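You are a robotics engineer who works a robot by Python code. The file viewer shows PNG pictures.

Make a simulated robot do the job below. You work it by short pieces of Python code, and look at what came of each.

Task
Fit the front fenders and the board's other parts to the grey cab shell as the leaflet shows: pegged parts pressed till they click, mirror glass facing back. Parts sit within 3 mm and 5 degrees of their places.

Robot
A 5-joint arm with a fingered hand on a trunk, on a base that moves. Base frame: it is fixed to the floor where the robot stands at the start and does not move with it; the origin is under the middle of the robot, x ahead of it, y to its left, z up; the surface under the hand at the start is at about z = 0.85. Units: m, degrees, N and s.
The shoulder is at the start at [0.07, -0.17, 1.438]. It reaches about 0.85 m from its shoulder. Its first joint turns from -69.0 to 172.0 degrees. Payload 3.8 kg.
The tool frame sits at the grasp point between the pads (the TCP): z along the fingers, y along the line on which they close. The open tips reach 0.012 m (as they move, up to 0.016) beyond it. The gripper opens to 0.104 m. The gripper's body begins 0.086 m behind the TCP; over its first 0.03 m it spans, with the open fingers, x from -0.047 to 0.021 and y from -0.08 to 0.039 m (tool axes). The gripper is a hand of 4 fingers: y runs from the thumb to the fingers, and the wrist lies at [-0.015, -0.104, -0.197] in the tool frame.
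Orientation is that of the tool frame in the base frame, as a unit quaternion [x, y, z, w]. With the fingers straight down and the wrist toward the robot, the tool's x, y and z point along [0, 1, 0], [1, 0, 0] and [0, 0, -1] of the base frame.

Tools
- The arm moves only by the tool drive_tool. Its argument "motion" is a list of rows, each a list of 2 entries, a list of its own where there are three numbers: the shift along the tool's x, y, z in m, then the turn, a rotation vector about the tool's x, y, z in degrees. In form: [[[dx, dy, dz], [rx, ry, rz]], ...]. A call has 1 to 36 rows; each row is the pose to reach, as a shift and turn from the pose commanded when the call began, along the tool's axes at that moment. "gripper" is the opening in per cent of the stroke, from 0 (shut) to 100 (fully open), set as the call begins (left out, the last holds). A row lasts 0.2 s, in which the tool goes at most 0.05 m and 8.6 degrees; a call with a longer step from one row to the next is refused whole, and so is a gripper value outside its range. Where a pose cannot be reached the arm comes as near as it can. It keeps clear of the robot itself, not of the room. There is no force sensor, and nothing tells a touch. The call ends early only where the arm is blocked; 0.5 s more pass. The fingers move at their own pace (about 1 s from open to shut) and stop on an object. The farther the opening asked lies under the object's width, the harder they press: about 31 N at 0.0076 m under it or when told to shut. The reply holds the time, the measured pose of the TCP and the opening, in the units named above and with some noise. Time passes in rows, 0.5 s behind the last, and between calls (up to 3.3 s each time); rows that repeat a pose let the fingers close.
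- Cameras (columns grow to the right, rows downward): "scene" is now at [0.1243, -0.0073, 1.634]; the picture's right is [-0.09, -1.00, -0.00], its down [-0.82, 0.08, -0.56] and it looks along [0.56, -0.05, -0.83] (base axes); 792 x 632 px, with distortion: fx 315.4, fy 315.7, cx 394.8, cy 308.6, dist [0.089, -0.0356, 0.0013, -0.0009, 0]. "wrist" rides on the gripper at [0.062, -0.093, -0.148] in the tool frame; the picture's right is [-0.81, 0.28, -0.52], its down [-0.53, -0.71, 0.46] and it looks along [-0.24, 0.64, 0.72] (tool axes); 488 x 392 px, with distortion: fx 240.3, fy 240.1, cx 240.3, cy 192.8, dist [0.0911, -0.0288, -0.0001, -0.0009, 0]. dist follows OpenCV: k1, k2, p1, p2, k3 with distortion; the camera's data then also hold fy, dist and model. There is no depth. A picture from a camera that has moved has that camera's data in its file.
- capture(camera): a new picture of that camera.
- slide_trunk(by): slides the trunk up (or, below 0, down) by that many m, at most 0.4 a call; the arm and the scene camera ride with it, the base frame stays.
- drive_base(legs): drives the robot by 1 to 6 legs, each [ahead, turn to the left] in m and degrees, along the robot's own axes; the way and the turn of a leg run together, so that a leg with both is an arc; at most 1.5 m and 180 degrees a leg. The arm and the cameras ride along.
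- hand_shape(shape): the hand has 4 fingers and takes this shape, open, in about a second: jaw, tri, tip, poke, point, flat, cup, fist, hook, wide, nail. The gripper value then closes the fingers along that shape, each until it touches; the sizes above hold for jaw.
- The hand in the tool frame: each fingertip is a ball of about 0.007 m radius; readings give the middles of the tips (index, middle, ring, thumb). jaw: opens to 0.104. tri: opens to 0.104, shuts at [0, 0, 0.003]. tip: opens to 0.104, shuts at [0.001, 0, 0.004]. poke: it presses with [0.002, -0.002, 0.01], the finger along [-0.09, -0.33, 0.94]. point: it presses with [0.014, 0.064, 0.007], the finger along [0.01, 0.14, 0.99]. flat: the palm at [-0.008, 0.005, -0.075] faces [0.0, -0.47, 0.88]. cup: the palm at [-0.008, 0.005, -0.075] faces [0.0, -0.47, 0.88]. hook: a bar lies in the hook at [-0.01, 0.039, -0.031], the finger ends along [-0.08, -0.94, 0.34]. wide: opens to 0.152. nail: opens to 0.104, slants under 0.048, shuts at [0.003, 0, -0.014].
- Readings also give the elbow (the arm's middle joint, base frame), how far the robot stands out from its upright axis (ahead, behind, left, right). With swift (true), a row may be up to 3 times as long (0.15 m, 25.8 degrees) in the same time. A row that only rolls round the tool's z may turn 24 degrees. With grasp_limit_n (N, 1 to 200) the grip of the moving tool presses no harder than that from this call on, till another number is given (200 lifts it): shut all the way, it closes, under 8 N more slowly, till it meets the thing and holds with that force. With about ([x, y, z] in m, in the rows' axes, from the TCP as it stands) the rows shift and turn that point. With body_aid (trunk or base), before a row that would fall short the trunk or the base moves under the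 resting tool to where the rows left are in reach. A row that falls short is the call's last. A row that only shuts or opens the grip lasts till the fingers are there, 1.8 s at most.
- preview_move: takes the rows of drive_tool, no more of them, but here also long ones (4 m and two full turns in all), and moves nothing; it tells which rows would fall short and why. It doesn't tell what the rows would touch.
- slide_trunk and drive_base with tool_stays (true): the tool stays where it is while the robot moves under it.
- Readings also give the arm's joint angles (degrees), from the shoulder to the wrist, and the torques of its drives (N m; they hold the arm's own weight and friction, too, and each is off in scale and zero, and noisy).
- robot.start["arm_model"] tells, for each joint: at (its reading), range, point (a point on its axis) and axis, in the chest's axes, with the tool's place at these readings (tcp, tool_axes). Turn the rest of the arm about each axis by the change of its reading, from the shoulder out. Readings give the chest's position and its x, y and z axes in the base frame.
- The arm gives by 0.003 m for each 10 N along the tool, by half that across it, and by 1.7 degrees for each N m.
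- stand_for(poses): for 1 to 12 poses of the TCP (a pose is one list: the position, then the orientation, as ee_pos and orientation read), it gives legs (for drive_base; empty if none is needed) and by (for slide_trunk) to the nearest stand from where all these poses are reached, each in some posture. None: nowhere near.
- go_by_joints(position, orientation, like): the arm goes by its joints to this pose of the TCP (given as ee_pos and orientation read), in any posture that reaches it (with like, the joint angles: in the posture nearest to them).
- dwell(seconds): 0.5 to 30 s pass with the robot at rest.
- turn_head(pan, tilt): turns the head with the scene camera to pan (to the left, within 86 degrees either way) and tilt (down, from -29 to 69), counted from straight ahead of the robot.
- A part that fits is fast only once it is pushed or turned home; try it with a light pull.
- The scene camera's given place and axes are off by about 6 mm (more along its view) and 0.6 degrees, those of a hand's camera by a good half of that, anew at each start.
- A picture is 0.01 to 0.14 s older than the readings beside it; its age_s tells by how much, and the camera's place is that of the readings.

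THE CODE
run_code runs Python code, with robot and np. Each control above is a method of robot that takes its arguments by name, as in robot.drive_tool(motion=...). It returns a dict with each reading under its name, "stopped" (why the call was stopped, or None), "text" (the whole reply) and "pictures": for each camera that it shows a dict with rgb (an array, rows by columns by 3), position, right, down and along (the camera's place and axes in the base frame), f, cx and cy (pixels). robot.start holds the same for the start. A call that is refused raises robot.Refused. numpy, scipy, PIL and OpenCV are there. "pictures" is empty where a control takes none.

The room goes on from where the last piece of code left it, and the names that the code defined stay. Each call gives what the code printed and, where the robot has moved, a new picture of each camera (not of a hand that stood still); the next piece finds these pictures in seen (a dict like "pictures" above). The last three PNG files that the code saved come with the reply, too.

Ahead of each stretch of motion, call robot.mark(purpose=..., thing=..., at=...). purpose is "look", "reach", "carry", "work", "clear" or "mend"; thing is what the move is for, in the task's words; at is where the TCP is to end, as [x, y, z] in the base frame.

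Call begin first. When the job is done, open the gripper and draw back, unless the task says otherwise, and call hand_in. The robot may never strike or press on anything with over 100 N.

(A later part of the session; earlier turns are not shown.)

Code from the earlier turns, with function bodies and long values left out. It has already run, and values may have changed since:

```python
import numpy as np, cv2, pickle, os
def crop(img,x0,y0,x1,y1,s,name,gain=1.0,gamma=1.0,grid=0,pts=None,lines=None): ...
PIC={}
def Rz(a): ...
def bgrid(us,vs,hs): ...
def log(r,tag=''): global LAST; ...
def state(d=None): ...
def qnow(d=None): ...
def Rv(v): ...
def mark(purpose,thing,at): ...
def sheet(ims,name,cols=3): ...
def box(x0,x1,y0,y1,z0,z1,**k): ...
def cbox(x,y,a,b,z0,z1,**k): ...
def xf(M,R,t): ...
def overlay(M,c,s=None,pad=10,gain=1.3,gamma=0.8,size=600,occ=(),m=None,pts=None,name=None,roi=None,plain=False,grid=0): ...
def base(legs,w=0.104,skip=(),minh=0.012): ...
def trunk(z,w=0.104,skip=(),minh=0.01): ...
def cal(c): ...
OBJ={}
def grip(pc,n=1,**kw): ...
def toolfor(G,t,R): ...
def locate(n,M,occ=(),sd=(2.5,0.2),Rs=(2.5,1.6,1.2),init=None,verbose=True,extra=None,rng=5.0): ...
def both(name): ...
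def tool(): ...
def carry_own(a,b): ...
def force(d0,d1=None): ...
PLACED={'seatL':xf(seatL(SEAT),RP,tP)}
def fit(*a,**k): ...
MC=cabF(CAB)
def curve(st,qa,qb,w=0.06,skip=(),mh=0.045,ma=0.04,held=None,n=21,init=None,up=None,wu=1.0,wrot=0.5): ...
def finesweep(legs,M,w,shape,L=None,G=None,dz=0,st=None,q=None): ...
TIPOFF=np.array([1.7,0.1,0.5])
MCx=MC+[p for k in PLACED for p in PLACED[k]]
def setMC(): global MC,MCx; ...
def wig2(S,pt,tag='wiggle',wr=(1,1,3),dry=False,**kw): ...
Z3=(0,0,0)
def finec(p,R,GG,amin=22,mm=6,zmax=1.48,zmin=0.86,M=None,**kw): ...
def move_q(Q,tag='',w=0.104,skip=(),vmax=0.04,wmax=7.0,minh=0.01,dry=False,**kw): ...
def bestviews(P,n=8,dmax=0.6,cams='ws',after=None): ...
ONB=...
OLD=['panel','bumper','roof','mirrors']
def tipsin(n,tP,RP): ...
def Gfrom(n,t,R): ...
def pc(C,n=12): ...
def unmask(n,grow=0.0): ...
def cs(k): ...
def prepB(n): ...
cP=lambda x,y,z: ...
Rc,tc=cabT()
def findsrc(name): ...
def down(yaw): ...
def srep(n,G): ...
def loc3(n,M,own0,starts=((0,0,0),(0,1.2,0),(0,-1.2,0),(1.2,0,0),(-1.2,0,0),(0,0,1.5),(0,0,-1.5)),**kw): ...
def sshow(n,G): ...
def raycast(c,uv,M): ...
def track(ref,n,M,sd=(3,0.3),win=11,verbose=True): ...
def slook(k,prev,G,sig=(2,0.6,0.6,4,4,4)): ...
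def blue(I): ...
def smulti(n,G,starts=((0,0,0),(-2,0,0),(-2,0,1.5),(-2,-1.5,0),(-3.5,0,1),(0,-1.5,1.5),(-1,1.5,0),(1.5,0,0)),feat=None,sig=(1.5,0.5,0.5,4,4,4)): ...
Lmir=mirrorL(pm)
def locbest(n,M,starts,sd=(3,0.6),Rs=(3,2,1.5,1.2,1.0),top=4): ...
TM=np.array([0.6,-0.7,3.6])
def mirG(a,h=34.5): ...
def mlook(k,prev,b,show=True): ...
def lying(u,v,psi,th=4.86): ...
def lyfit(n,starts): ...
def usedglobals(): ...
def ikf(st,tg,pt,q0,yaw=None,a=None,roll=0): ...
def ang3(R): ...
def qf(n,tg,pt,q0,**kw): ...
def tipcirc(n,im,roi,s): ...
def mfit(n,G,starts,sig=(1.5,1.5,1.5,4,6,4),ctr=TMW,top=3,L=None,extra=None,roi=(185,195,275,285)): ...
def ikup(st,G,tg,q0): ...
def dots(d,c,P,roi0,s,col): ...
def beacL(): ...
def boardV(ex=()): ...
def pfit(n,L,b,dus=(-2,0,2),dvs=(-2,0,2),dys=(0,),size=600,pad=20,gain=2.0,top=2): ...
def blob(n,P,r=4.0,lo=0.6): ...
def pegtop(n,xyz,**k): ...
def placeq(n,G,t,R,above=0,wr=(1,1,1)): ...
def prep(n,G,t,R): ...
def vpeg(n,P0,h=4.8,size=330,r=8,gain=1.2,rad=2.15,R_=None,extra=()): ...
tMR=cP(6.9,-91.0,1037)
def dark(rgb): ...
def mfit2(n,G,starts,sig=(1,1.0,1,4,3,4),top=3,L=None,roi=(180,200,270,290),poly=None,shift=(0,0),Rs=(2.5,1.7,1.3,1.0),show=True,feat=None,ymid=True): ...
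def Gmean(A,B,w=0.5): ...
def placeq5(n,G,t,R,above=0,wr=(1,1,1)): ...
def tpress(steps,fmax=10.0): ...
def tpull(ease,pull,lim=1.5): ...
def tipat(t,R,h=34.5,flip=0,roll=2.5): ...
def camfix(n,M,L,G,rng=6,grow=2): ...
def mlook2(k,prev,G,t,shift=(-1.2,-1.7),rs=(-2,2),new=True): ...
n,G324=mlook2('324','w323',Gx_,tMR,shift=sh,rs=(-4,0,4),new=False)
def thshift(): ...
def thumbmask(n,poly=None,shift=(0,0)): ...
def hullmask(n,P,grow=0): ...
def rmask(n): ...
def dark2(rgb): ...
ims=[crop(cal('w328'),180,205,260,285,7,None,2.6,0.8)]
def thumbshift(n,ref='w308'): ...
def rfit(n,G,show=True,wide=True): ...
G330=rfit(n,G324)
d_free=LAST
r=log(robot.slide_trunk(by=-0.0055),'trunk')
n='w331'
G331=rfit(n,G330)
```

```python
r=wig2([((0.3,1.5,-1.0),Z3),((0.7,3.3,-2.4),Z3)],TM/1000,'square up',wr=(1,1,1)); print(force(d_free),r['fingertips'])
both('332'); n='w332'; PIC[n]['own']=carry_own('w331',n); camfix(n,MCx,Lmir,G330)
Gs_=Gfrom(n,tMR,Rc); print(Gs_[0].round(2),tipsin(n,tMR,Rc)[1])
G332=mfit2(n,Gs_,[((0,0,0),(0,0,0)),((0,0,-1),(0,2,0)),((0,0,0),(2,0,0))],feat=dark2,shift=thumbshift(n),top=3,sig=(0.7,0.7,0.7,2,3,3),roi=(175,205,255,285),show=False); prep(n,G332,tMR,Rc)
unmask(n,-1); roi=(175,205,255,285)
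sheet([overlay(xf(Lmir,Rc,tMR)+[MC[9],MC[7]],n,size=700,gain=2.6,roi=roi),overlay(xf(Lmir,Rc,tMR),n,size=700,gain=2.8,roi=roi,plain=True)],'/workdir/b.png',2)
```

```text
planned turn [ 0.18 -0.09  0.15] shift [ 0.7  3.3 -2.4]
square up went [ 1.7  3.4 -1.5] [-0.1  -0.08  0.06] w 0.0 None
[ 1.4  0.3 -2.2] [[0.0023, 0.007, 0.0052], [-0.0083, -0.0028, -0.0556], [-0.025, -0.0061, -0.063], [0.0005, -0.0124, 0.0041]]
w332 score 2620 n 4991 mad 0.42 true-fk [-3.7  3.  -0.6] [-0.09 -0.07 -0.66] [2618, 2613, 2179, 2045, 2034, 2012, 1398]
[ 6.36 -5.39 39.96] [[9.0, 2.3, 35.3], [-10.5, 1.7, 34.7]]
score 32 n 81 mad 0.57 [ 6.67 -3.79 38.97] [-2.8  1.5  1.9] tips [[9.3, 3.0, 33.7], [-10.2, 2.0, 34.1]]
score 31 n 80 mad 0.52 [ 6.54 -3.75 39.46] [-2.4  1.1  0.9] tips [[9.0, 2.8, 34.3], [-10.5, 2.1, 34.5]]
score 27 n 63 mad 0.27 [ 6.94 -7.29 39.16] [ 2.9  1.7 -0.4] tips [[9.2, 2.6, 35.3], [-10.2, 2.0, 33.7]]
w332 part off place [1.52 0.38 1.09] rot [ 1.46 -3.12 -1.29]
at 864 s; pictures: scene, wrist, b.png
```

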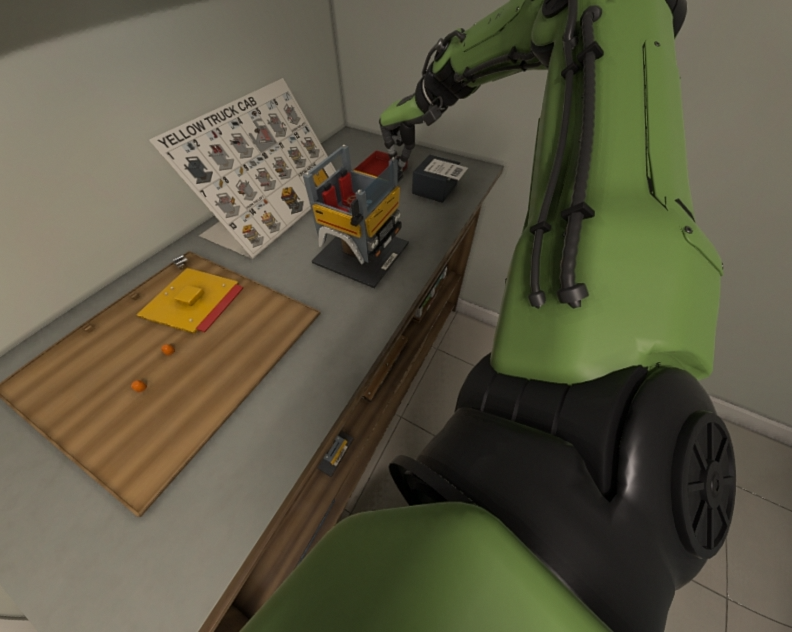

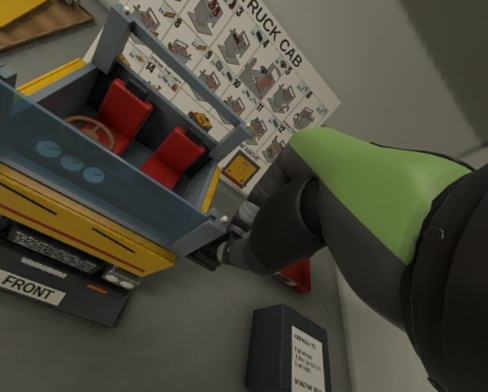

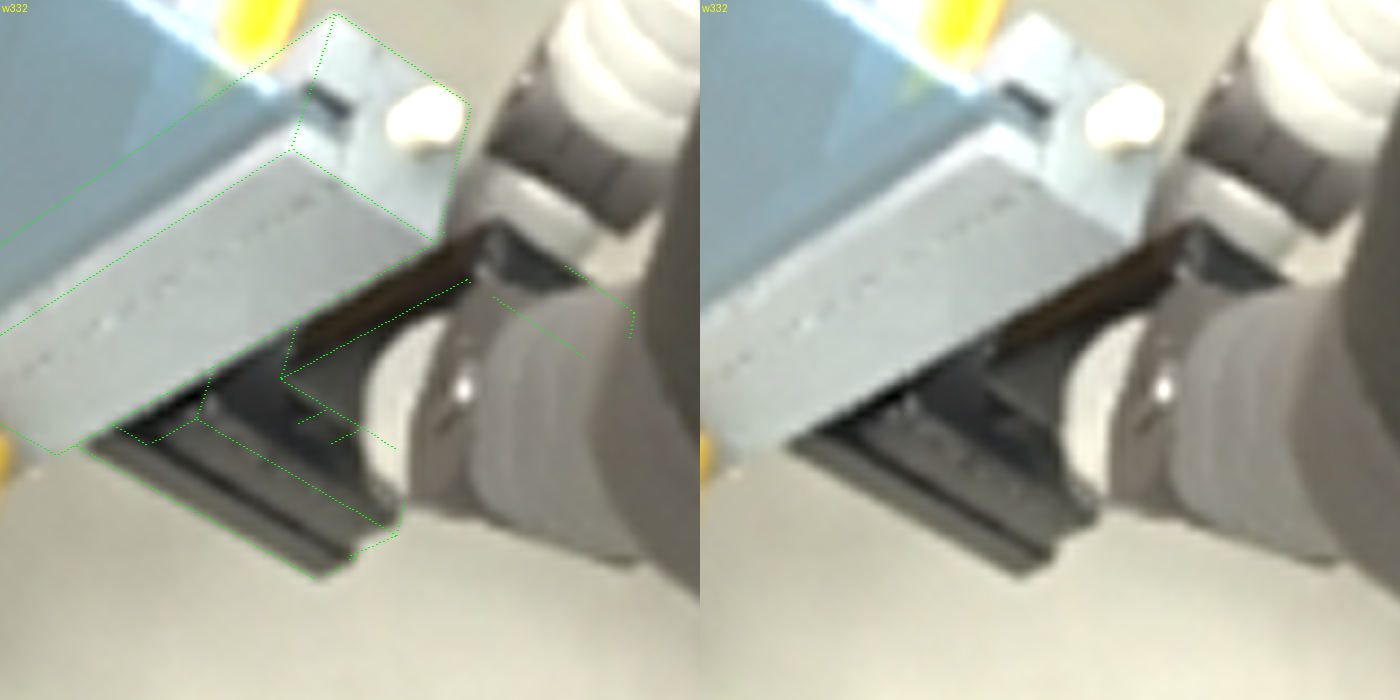

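```python
r=grip(0,1,grasp_limit_n=20); print(force(d_free))
tot=tpress((2.0,1.5,1.5,1.5,1.2))
def seatshow(k,prev,L,t,R,M,roi=(175,205,255,285),gain=2.6):
    both(k); n='w'+k; PIC[n]['own']=carry_own(prev,n); camfix(n,MCx,L,Gfrom(n,t,R)); print('tips',tipsin(n,t,R)[1]); thumbmask.more=None; thumbmask(n,None,thumbshift(n))
    sheet([overlay(xf(L,R,t)+M,n,size=700,gain=gain,roi=roi),overlay(xf(L,R,t),n,size=700,gain=gain,roi=roi,plain=True)],'/workdir/b.png',2)
seatshow('333','w332',Lmir,tMR,Rc,[MC[9],MC[7]])
```

```text
grip None 0.0 [[0.0011, 0.0046, 0.0046], [-0.0081, -0.0033, -0.0557], [-0.0239, -0.0047, -0.064], [-0.0006, -0.011, 0.0033]]
[ 1.2 -2.4 -0.6]
down 2.0 [ 1.4 -1.7 -2.4] [0.0011, 0.0061, 0.0049] [0.0006, -0.0093, 0.0034] None
down 3.5 [ 1.6 -1.8 -2.4] [0.0011, 0.0061, 0.0049] [0.0006, -0.0093, 0.0034] None
down 5.0 [ 3.5 -1.8 -7.8] [0.0011, 0.0061, 0.0049] [0.0006, -0.0093, 0.0034] None
down 6.5 [ 3.7 -1.9 -7.2] [0.0011, 0.0061, 0.0049] [0.0006, -0.0093, 0.0034] None
down 7.7 [  4.   -1.7 -10. ] [0.0012, 0.0059, 0.0038] [-0.0009, -0.0112, 0.0024] None
w333 score 2607 n 5002 mad 0.43 true-fk [-2.8  2.6 -0.2] [-0.26 -0.13 -0.67] [2586, 2013, 2012, 1990, 1985, 1844, 1470]
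tips [[7.5, 2.7, 34.4], [-9.8, 1.8, 34.2]]
at 867 s; pictures: scene, wrist, b.png
```

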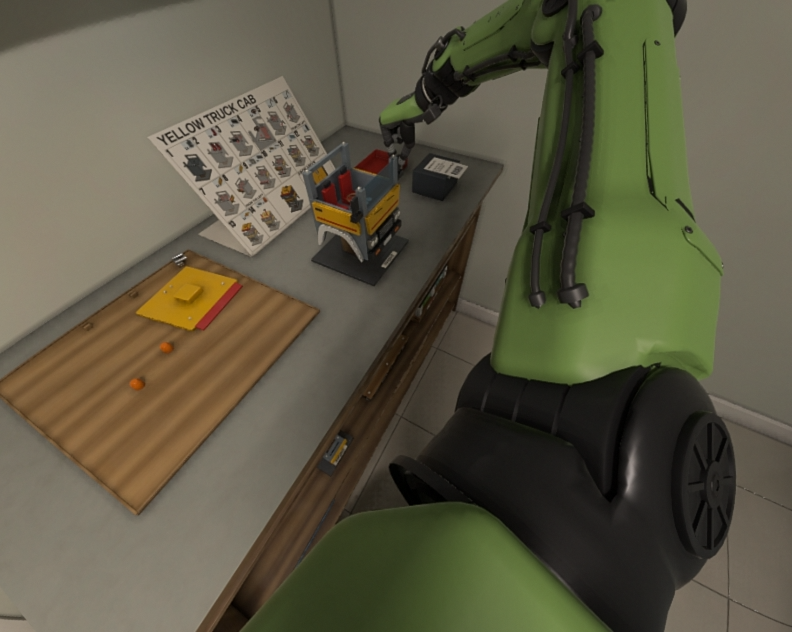

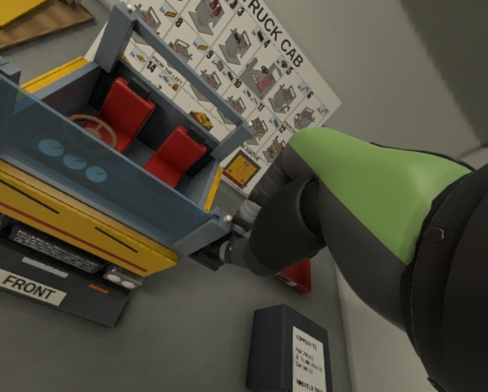

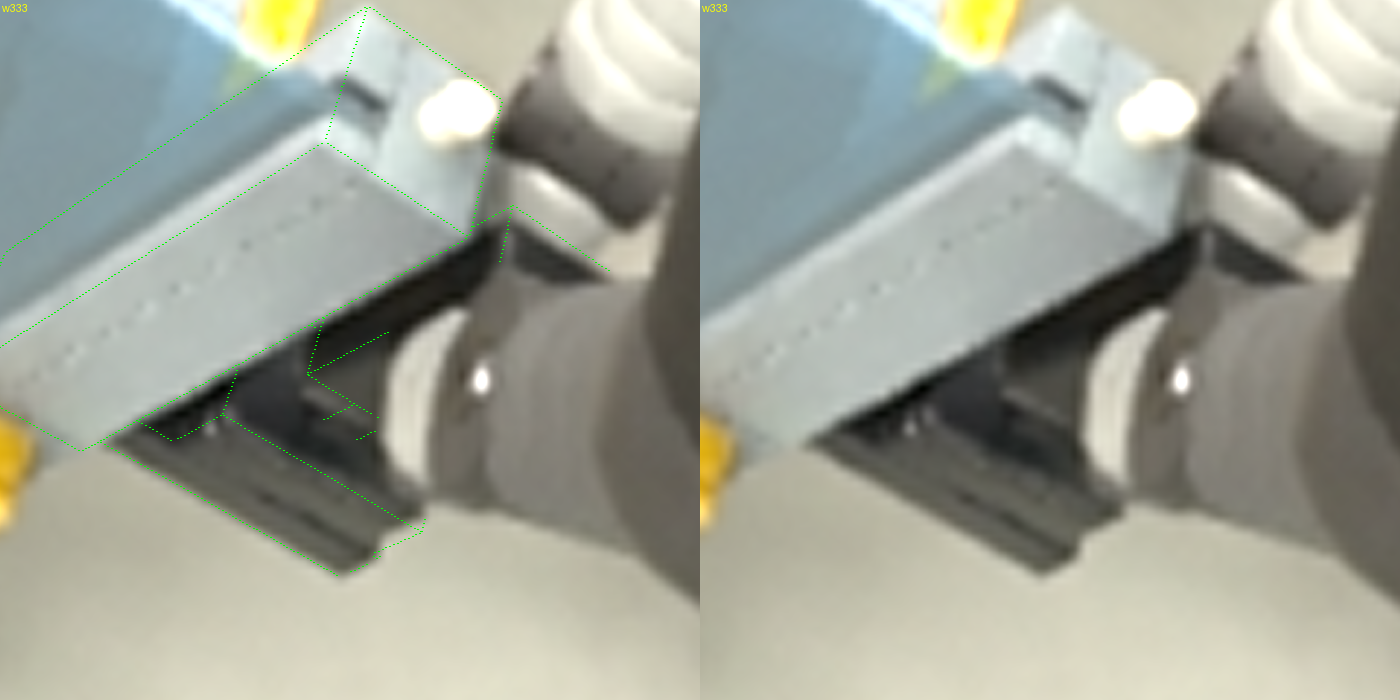

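```python
tpull(5.0,4.5)
seatshow('334','w333',Lmir,tMR,Rc,[MC[9],MC[7]])
```

```text
ease [ 2.5 -2.8 -3.7]
grip None 0.0 [[0.0014, 0.0057, 0.005], [-0.008, -0.0027, -0.06], [-0.0254, -0.0032, -0.0663], [0.0009, -0.0108, 0.0028]]
pull [ 0.4 -0.2  2.5] [0.001, 0.0073, 0.0055] [-0.0002, -0.0119, 0.0047]
w334 score 2626 n 5005 mad 0.43 true-fk [-3.5  2.5 -1.4] [-0.18 -0.1  -0.69] [2614, 2611, 2010, 2010, 1979, 1965, 1501]
tips [[8.8, 1.6, 35.2], [-10.4, 1.6, 34.2]]
at 869 s; pictures: scene, wrist, b.png
```

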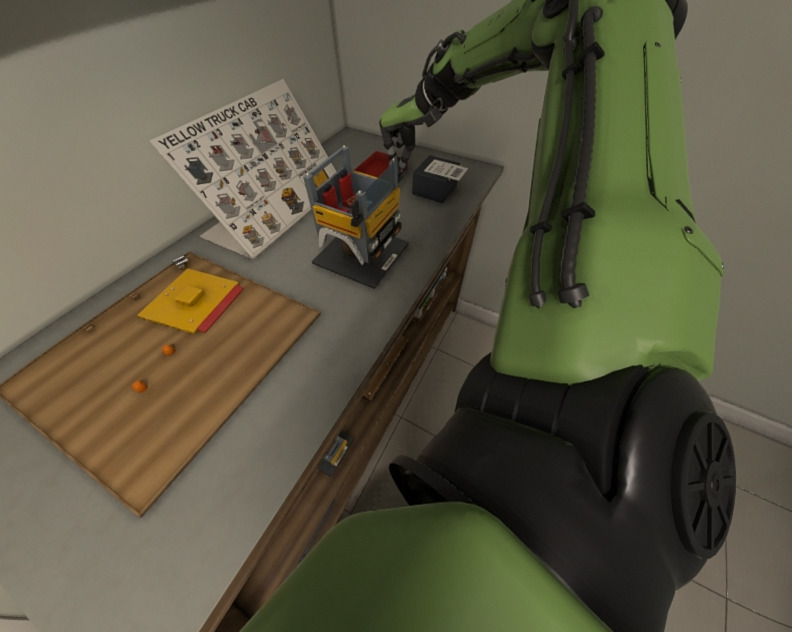

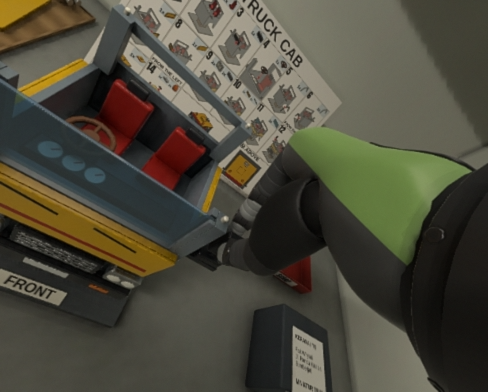

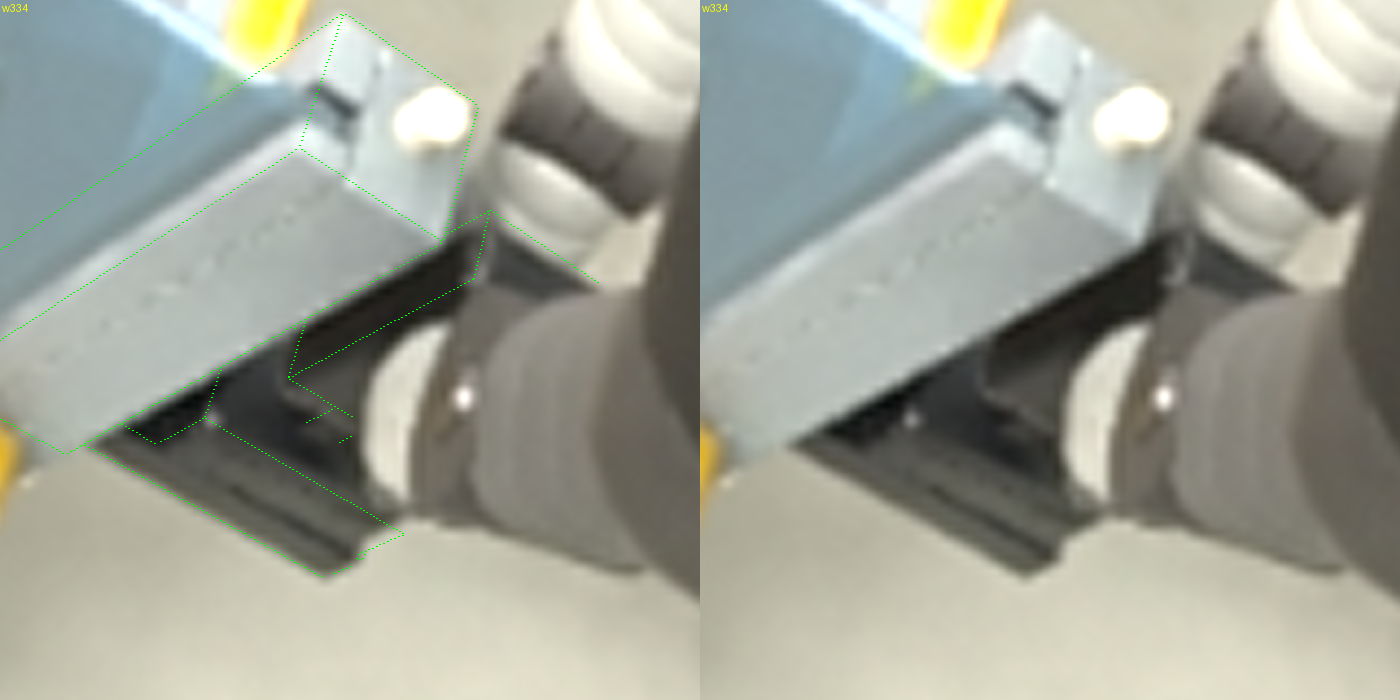

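```python
r=log(robot.slide_trunk(by=0.0028),'light pull'); print('pull',force(d_free),r['fingertips'][0],r['fingertips'][3])
seatshow('335','w334',Lmir,tMR,Rc,[MC[9],MC[7]])
mark('clear','mirror',tool()[0]+[0,0,0.06])
r=grip(22,1,grasp_limit_n=200)
PLACED['mirrorR']=xf(Lmir,Rc,tMR); setMC(); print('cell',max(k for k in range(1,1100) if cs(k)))
print(findsrc('roofM') or findsrc('roofL')); print(OBJ['roof'].__dict__.keys())
import inspect
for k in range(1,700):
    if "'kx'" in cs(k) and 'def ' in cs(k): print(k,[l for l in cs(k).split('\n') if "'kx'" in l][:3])
```

```text
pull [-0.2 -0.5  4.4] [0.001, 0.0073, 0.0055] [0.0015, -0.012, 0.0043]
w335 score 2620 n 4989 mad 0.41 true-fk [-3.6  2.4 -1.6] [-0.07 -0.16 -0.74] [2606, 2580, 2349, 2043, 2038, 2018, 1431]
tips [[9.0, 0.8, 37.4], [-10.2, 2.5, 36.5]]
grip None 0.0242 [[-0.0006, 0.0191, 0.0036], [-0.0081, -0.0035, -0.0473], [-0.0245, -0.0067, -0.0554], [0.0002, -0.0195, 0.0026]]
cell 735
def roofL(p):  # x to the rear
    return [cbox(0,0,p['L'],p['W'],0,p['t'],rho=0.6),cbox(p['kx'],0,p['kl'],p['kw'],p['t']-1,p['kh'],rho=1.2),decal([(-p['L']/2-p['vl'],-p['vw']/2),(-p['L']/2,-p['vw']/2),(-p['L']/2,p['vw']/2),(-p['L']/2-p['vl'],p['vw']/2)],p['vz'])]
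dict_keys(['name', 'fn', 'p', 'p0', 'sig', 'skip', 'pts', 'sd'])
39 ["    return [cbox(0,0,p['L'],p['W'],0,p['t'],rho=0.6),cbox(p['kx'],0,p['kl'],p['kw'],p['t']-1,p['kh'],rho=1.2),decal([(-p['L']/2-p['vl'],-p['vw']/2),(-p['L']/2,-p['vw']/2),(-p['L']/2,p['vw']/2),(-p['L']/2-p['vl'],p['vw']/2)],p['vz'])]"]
at 871 s; pictures: scene, wrist, b.png
```

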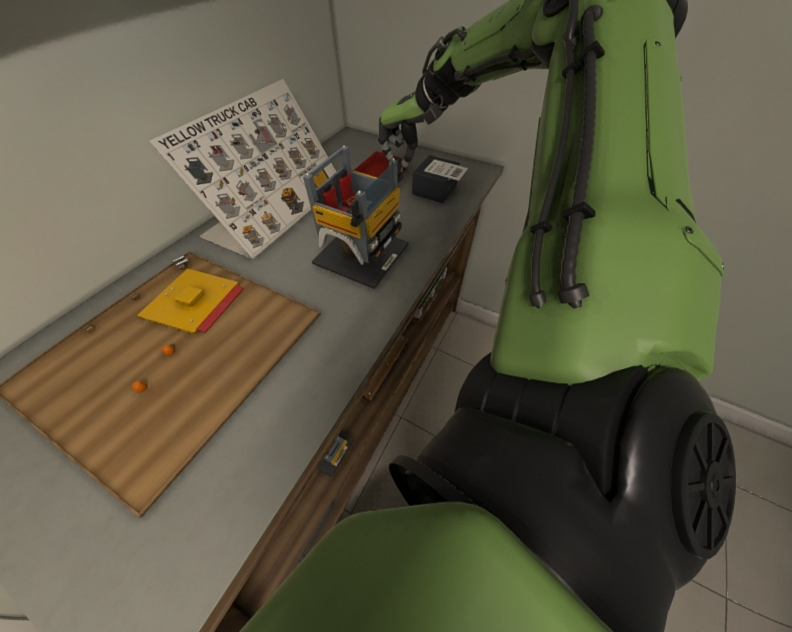

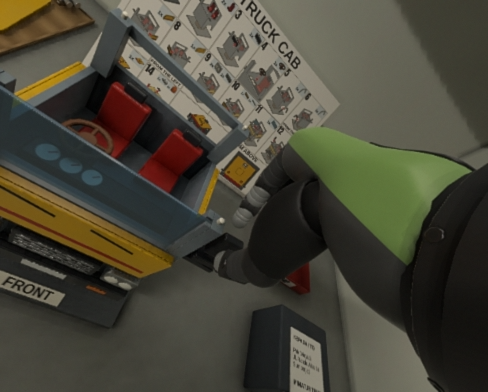

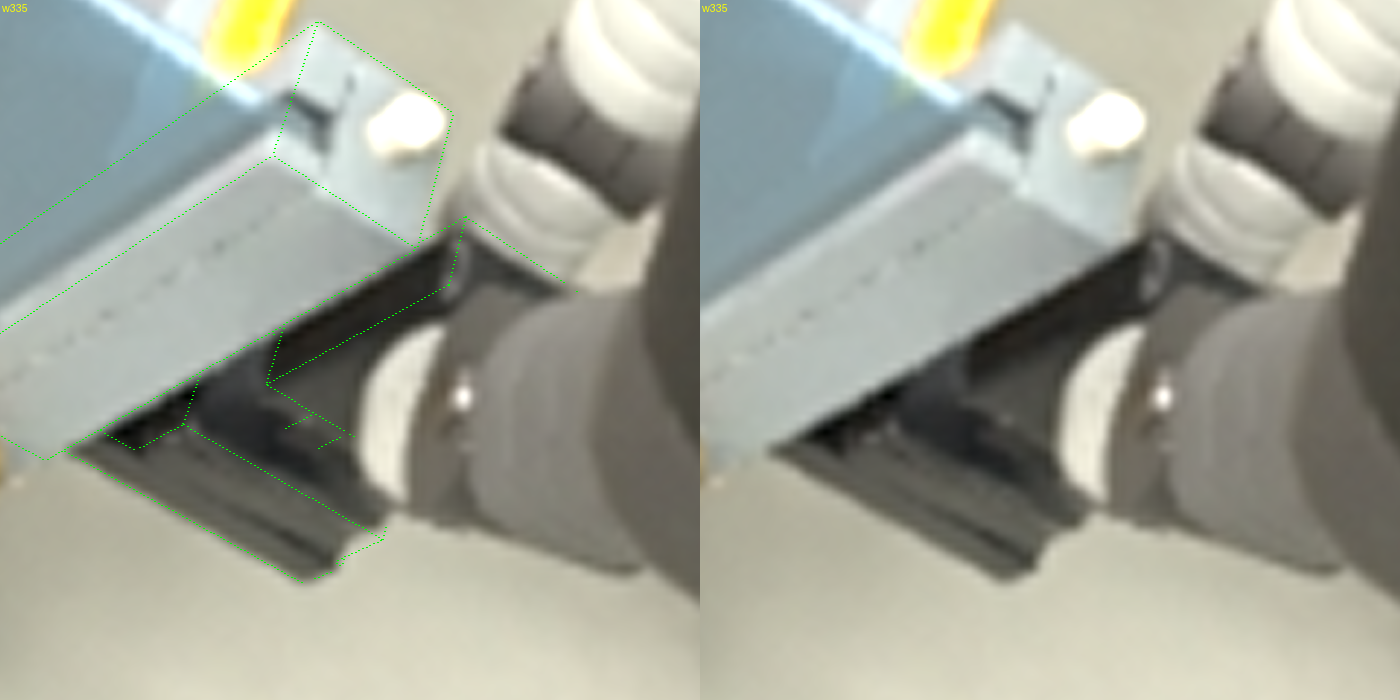

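```python
pr=dict(OBJ['roof'].p); pr.update(pitch=0.0,va=15.,vt=2.0,vx=0.0)
def roofL2(p):
    vis=xf([box(-p['vl'],0,-p['vw']/2,p['vw']/2,-p['vt'],0,rho=0.3)],Rv([0,-p['va'],0]),np.array([-p['L']/2+p['vx'],0,p['vz']]))
    return [cbox(0,0,p['L'],p['W'],0,p['t'],rho=0.6),cbox(p['kx'],0,p['kl'],p['kw'],p['t']-1,p['kh'],rho=1.2)]+vis
def roofB(p): return np.array([p['u'],p['v'],p['z']]),Rz(p['yaw'])@Rv([0,p['pitch'],0])
P=np.array([pr['u'],pr['v'],865.]); L_=[e for e in bestviews(P,200,dmax=0.6,cams='w') if e[4]]
sel={}
for e in L_:
    key=(int(((e[2]+360)%360)//25),int(e[3]//15))
    if key not in sel: sel[key]=e
print(sorted(sel.values())[:16]); VR=[e[1] for e in sorted(sel.values())[:8]]+['w316','w317']
VR=list(dict.fromkeys(VR)); print(VR)
for k in VR: unmask(k,1)
sig=dict(u=1,v=1,yaw=0.5,z=2,pitch=1.5,L=1,W=1,t=1,kx=1,kl=1,kw=1,kh=1.5,vl=3,vw=2,vz=3,va=10,vt=1)
for it in range(2):
    pr=fit(lambda p:xf(roofL2(p),*roofB(p)[::-1]),pr,sig,VR,Rs=(4,3,2,1.4) if it==0 else (2,1.4,1.1),own=np.array([0.7]*3+[0.08]*3))
print({k:round(float(v),2) for k,v in pr.items()})
sheet([overlay(xf(roofL2(pr),*roofB(pr)[::-1]),k,size=480,gain=1.2,pad=4) for k in VR[:8]],'/workdir/a.png',4)
```

```text
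[(np.float64(1.0), 'w115', 112, 32, True), (np.float64(1.06), 'w319', -159, 80, True), (np.float64(1.08), 'w224', 126, 33, True), (np.float64(1.11), 'w240', 117, 26, True), (np.float64(1.15), 'w265', 163, 23, True), (np.float64(1.38), 'w3', -142, 60, True), (np.float64(1.4), 'w32', 93, 27, True), (np.float64(1.84), 'w139', -106, 18, True), (np.float64(1.84), 'w311', -161, 37, True), (np.float64(1.92), 'w314', -160, 36, True), (np.float64(2.14), 'w74', -131, 43, True), (np.float64(2.38), 'w18', -134, 23, True)]
['w115', 'w319', 'w224', 'w240', 'w265', 'w3', 'w32', 'w139', 'w316', 'w317']
u=750.59(0.28) v=-268.84(0.28) yaw=9.59(0.04) z=851.20(0.34) pitch=0.02(0.05) L=142.82(0.18) W=153.47(0.18) t=8.37(0.07) kx=-4.39(0.08) kl=37.69(0.13) kw=43.37(0.14) kh=23.38(0.18) vl=20.90(0.04) vw=135.08(0.18) vz=9.87(0.11) va=22.55(0.20) vt=0.17(0.06)
   w115:n201/0.47 w319:n301/0.12 w224:n165/0.38 w240:n426/0.24 w265:n525/0.17 w3:n627/0.15 w32:n305/0.21 w139:n226/0.20 w316:n416/0.12 w317:n475/0.13
   own w115 [-0.58  0.04  0.15  0.01 -0.03  0.04]
   own w319 [ 0.08 -0.11 -0.96  0.01 -0.02 -0.07]
   own w224 [-0.36  0.24  0.14 -0.01  0.03  0.09]
   own w240 [-0.27  0.27 -0.53 -0.05 -0.04  0.01]
   own w265 [-0.13 -1.63  0.58 -0.16 -0.   -0.17]
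   own w3 [-0.62  0.07  0.05 -0.02  0.04 -0.07]
   own w32 [-0.55 -0.18  0.04 -0.   -0.02  0.06]
   own w139 [-0.58 -0.26  0.06  0.07 -0.03 -0.  ]
   own w316 [-0.3  -0.57 -1.16  0.02 -0.   -0.03]
   own w317 [-0.34 -0.64 -0.87 -0.01 -0.06 -0.05]
u=750.41(0.28) v=-268.92(0.28) yaw=9.57(0.04) z=851.35(0.34) pitch=-0.01(0.06) L=143.01(0.19) W=153.40(0.18) t=8.39(0.08) kx=-4.35(0.09) kl=37.65(0.15) kw=43.46(0.16) kh=23.94(0.21) vl=20.52(0.05) vw=135.20(0.20) vz=10.08(0.12) va=25.74(0.22) vt=0.08(0.06)
   w115:n200/0.48 w319:n300/0.19 w224:n162/0.39 w240:n415/0.25 w265:n515/0.18 w3:n625/0.19 w32:n303/0.22 w139:n224/0.22 w316:n416/0.20 w317:n451/0.19
   own w115 [-0.47  0.08  0.08  0.   -0.01  0.04]
   own w319 [ 0.27 -0.5  -1.15 -0.02 -0.04 -0.07]
   own w224 [-0.27  0.41 -0.06 -0.03  0.02  0.06]
   own w240 [-0.08  0.18 -0.28 -0.05 -0.04  0.02]
   own w265 [-0.03 -1.37  0.27 -0.14 -0.   -0.15]
   own w3 [-0.8   0.35 -0.12  0.03  0.07 -0.08]
   own w32 [-0.34 -0.09 -0.01 -0.01 -0.02  0.05]
   own w139 [-0.52 -0.18  0.07  0.06 -0.03  0.  ]
   own w316 [-0.2   0.32 -0.49  0.08  0.    0.02]
   own w317 [-0.2  -0.05 -0.18 -0.01 -0.05 -0.01]
{'u': 750.41, 'v': -268.92, 'yaw': 9.57, 'z': 851.35, 'L': 143.01, 'W': 153.4, 't': 8.39, 'kx': -4.35, 'kl': 37.65, 'kw': 43.46, 'kh': 23.94, 'vl': 20.52, 'vw': 135.2, 'vz': 10.08, 'bx': -50.99, 'by': 54.19, 'hx': 52.93, 'hy': 8.98, 'pz': 10.47, 'pitch': -0.01, 'va': 25.74, 'vt': 0.08, 'vx': 0.0}
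at 871 s; pictures: a.png
```

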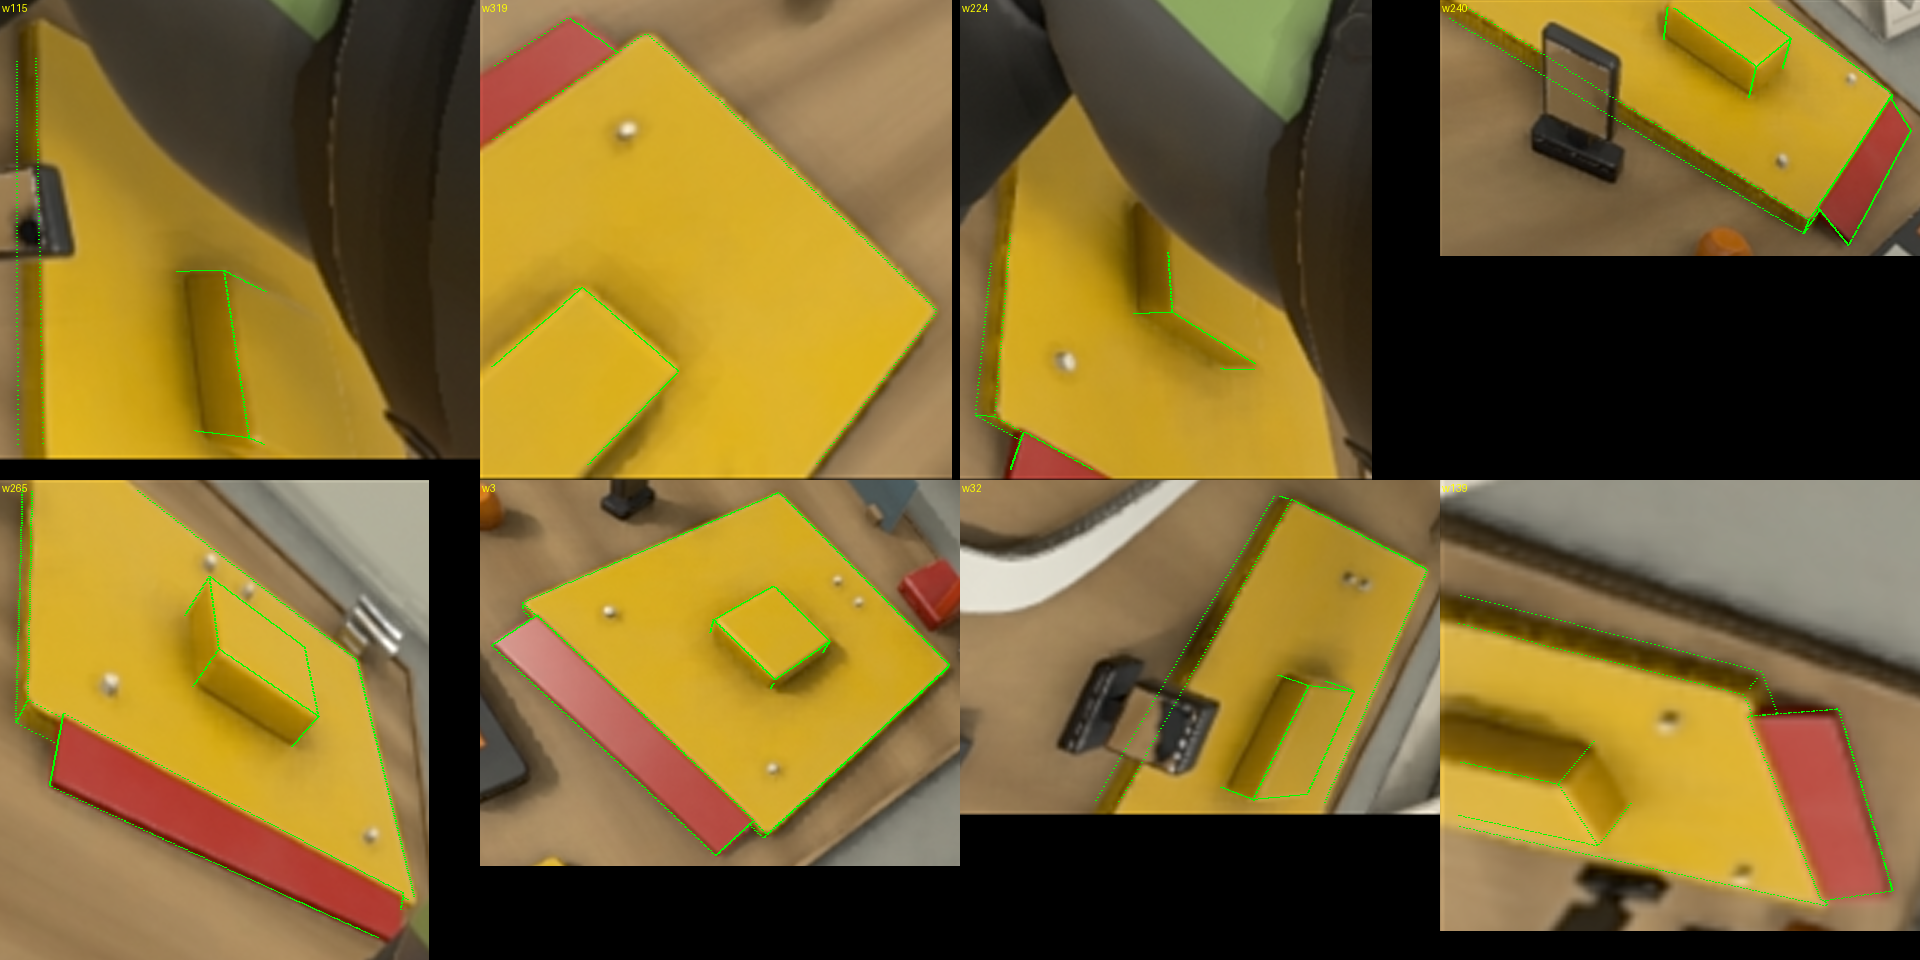

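```python
pr.update(z=852.05,t=7.7,kh=23.25,vz=9.3,vt=1.0,pitch=0.0)
for k in VR: pass
Lroof=roofL2(pr); bR=roofB(pr); OLD[:]=[]; ONB['roof']=(Lroof,bR)
tRF=cP(70,0,1084.7); TM3=np.array([0.2,-0.8,3.6])
def roofG(ang=0,a=0,h=17.8,roll=1.2):
    Rt=down(ang)@Rv([0,a,0])@Rv([-roll,0,0]); p=np.array([pr['kx'],0,h])-Rt@TM3; return -Rt.T@p,Rt.T
u0,v0=state()[:2]
for ang in (0,-90,90):
    Gr=roofG(ang); print('ang',ang)
    p,R=toolfor(Gr,*bR); c=finec(p,R,bgrid([u0],[v0],np.arange(0,80,3.)),hc=-0.06); c=c[np.abs(c[:,9:12]).max(1)<7]; pc(c,14); print(' place')
    p,R=toolfor(Gr,tRF,Rc); c=finec(p,R,bgrid([u0],[v0],np.arange(-30,30,3.)),hc=-0.06); c=c[np.abs(c[:,9:12]).max(1)<7]; pc(c,14)
print(findsrc('sens'))
```

```text
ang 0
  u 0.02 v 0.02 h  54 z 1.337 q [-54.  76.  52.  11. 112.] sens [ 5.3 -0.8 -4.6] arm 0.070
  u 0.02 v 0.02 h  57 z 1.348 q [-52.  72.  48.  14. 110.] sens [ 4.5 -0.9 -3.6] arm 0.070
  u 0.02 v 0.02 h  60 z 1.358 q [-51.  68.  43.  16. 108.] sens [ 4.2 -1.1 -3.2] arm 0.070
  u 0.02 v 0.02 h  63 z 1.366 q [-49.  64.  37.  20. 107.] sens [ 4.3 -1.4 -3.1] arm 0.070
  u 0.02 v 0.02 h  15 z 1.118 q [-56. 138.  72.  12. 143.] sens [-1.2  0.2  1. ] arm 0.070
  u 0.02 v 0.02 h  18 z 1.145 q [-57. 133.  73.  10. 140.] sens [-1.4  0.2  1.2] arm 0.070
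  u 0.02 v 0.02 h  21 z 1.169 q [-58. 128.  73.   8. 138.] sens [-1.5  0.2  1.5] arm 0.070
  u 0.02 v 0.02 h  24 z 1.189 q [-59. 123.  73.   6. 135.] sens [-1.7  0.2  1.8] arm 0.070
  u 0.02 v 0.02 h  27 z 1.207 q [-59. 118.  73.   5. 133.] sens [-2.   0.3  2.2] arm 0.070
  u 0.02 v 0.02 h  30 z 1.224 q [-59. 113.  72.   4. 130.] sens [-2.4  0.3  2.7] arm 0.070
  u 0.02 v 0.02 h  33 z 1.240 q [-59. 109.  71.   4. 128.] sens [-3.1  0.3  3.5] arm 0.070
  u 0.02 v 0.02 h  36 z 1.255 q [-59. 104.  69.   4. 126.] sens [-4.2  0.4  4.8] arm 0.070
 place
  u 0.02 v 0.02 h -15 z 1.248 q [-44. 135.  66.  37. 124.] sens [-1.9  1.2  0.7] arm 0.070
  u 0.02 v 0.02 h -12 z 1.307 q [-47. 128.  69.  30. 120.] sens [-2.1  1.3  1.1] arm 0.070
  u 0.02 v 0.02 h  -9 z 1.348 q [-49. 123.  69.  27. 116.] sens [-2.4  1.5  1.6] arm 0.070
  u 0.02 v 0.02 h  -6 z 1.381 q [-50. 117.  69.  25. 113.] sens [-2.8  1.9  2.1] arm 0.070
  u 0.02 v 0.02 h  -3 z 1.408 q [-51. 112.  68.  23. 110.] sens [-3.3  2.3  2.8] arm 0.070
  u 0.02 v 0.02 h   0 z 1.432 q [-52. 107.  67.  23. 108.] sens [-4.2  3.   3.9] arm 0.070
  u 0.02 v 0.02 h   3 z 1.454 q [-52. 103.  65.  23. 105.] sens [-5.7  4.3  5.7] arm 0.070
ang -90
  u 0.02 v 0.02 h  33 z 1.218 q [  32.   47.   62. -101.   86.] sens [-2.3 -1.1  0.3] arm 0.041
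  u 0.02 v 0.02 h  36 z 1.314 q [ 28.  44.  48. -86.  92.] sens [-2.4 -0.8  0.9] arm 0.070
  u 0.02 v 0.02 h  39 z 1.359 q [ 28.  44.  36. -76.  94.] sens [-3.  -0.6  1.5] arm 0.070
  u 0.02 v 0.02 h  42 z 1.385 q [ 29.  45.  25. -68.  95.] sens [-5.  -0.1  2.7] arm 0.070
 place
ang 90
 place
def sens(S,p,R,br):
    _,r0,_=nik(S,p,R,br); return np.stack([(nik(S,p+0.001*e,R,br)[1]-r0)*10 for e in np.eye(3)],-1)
at 871 s; pictures: none, as the robot has not moved
```

```python
Gr=roofG(0); pR,RR_=toolfor(Gr,*bR)
r=log(robot.slide_trunk(by=0.058),'trunk'); print(state())
both('336')
mark('reach','roof',pR)
r=log(robot.hand_shape(shape='tri'),'shape')
legs=[[0,(27-state()[2])/0.99]]
assert finesweep(legs,MCx,104,'tri')>12
r=base(legs,w=0.104,skip=('cab',)); assert not r['stopped']
st_=state(); c=finec(pR,RR_,bgrid([min(st_[0],0.0249)],[st_[1]],[st_[2]]),hc=-0.06); pc(c); c=c[np.argmin(abs(c[:,5]-118))]; qg=c[4:9]; zg=c[3]
Q=curve(st_,qnow(),qg,w=0.08,skip=(),mh=0.04)
r=move_q(Q,'to roof',w=0.08,gripper=56); assert not r['stopped']
r=trunk(zg+0.036,w=0.06,skip=('parts',))
both('337'); n='w337'; PIC[n]['own']=np.zeros(6); unmask(n,0)
locate(n,boardV(),rng=7); locbest(n,boardV(),[(0,0,0),(1.5,0,0),(-1.5,0,0),(0,1.5,0),(0,-1.5,0),(0,0,1.5),(0,0,-1.5)],sd=(1.5,0.15),Rs=(2.5,1.6,1.2,1.0),top=2)
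print(tipsin(n,*bR)); overlay(boardV(),n,size=1100,name='/workdir/a.png',roi=(60,100,488,392)); print(LAST['fingertips'])
```

```text
[  0.0233   0.0177 -15.9955   1.3071]
fine sweep {'hand': 35.1}
{'hand': 0.088, 'arm': 0.091, 'umax': 0.023, 'end': array([ 0.0232,  0.0181, 27.4343,  1.3072])}
base None [ 0.0234  0.0193 27.5377  1.3077]
  u 0.02 v 0.02 h  28 z 1.209 q [-59. 118.  72.   5. 132.] sens [-2.1  0.3  2.2] arm 0.070
[7] rows {'hand': 0.029, 'at': 0.99, 'arm': 0.07, 'self': 0.267, 'qm': 7.0} every row is in reach
t 878.2 stop None | st [ 0.023   0.0178 27.5296  1.307 ] q [-58.8 117.6  72.4   5.3 132.3] 
  tcp [ 0.7483 -0.2696  0.9737] y [0.9853 0.1689 0.025 ] z [ 0.0245  0.0054 -0.9997] w 0.0589 tri
trunk None [ 0.0236  0.0181 27.5215  1.2445]
w337 n 602 mad 0.25 true-cam [ 1.   0.1 -1.8] [-0.16  0.01  0.12] true-ee [-0.  -1.2 -3.4] true-fk [ 1.   0.1 -1.8]
w337 (0, 0, -1.5) score 563 n 790 mad 0.24 true-fk [ 1.   0.1 -1.8] [-0.21  0.02  0.15]
w337 (0, 1.5, 0) score 563 n 792 mad 0.23 true-fk [ 1.   0.1 -1.8] [-0.22  0.03  0.15]
([-2.1, -0.9, 56.1], [[34.3, 8.9, 52.1], [-39.3, 0.3, 52.1]], [-1.1, -0.9, 90.2])
[[0.0079, 0.0362, 0.0043], [-0.009, 0.0361, 0.0043], [-0.0245, -0.0067, -0.0554], [-0.0004, -0.0374, 0.0027]]
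at 879 s; pictures: scene, wrist, a.png
```

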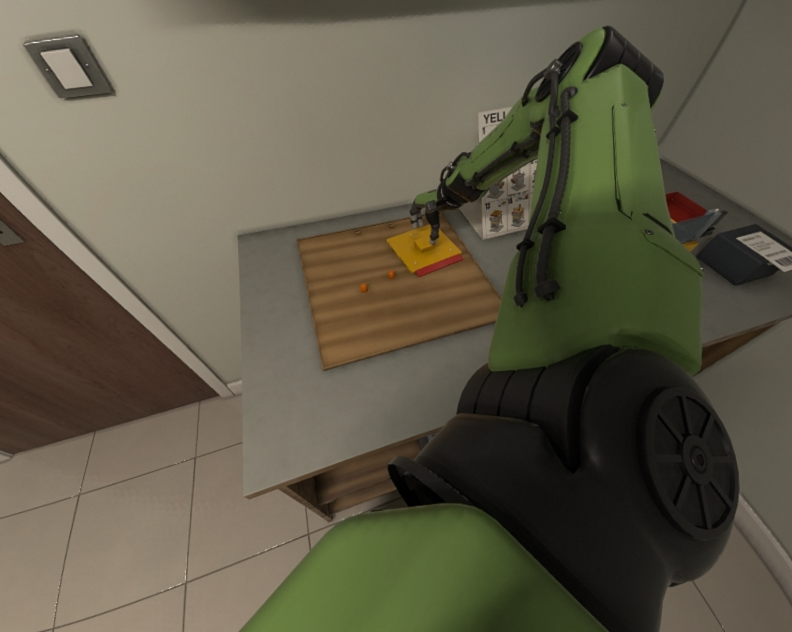

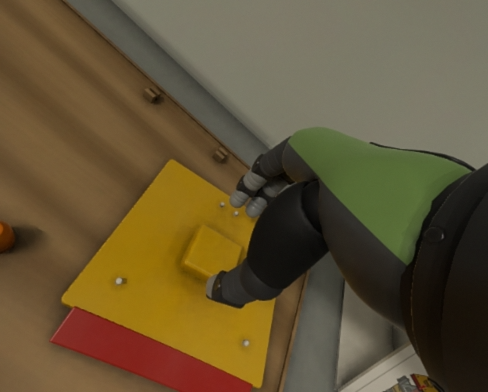

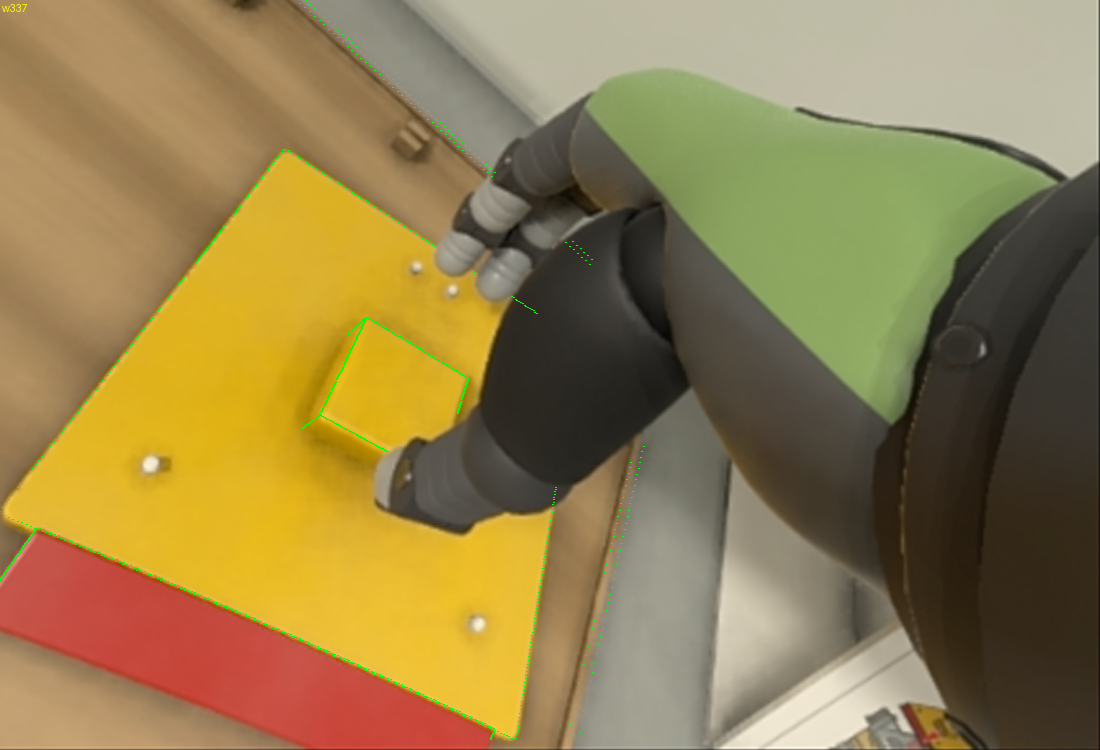

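```python
r=wig2([(bR[1]@np.array([-1.6,0,0]),Z3)],TM3/1000,'aim',wr=(1,1,1)); d_free=LAST
r=log(robot.slide_trunk(by=-0.0338),'trunk'); print(force(d_free),r['fingertips'])
both('338'); n='w338'; PIC[n]['own']=carry_own('w337',n); unmask(n,0)
locbest(n,boardV(),[(0,0,0),(1.5,0,0),(-1.5,0,0),(0,1.5,0),(0,-1.5,0),(0,0,1.5),(0,0,-1.5)],sd=(1.5,0.15),Rs=(2.5,1.6,1.2,1.0),top=2)
print(tipsin(n,*bR)); G338=Gfrom(n,*bR); print(G338[0].round(2))
overlay(boardV(),n,size=1100,name='/workdir/a.png',roi=(0,100,400,392))
```

```text
planned turn [ 0.24 -0.09  0.16] shift [-1.6 -0.3 -0. ]
aim went [-0.9 -0.4 -0.6] [ 0.03 -0.07  0.1 ] w 0.0589 None
[-0.5 -0.7 -1.1] [[0.0079, 0.0362, 0.0043], [-0.009, 0.0361, 0.0043], [-0.0245, -0.0067, -0.0554], [-0.0003, -0.0372, 0.0019]]
w338 (-1.5, 0, 0) score 555 n 782 mad 0.26 true-fk [ 0.4 -1.  -3.3] [-0.22 -0.04  0.04]
w338 (0, 0, -1.5) score 554 n 782 mad 0.26 true-fk [ 0.4 -1.  -3.3] [-0.22 -0.04  0.03]
([-3.4, -0.9, 21.9], [[33.0, 8.9, 17.9], [-40.4, 0.4, 18.6]], [-1.1, -0.9, 90.2])
[ 0.88  2.91 21.97]
at 881 s; pictures: scene, wrist, a.png
```

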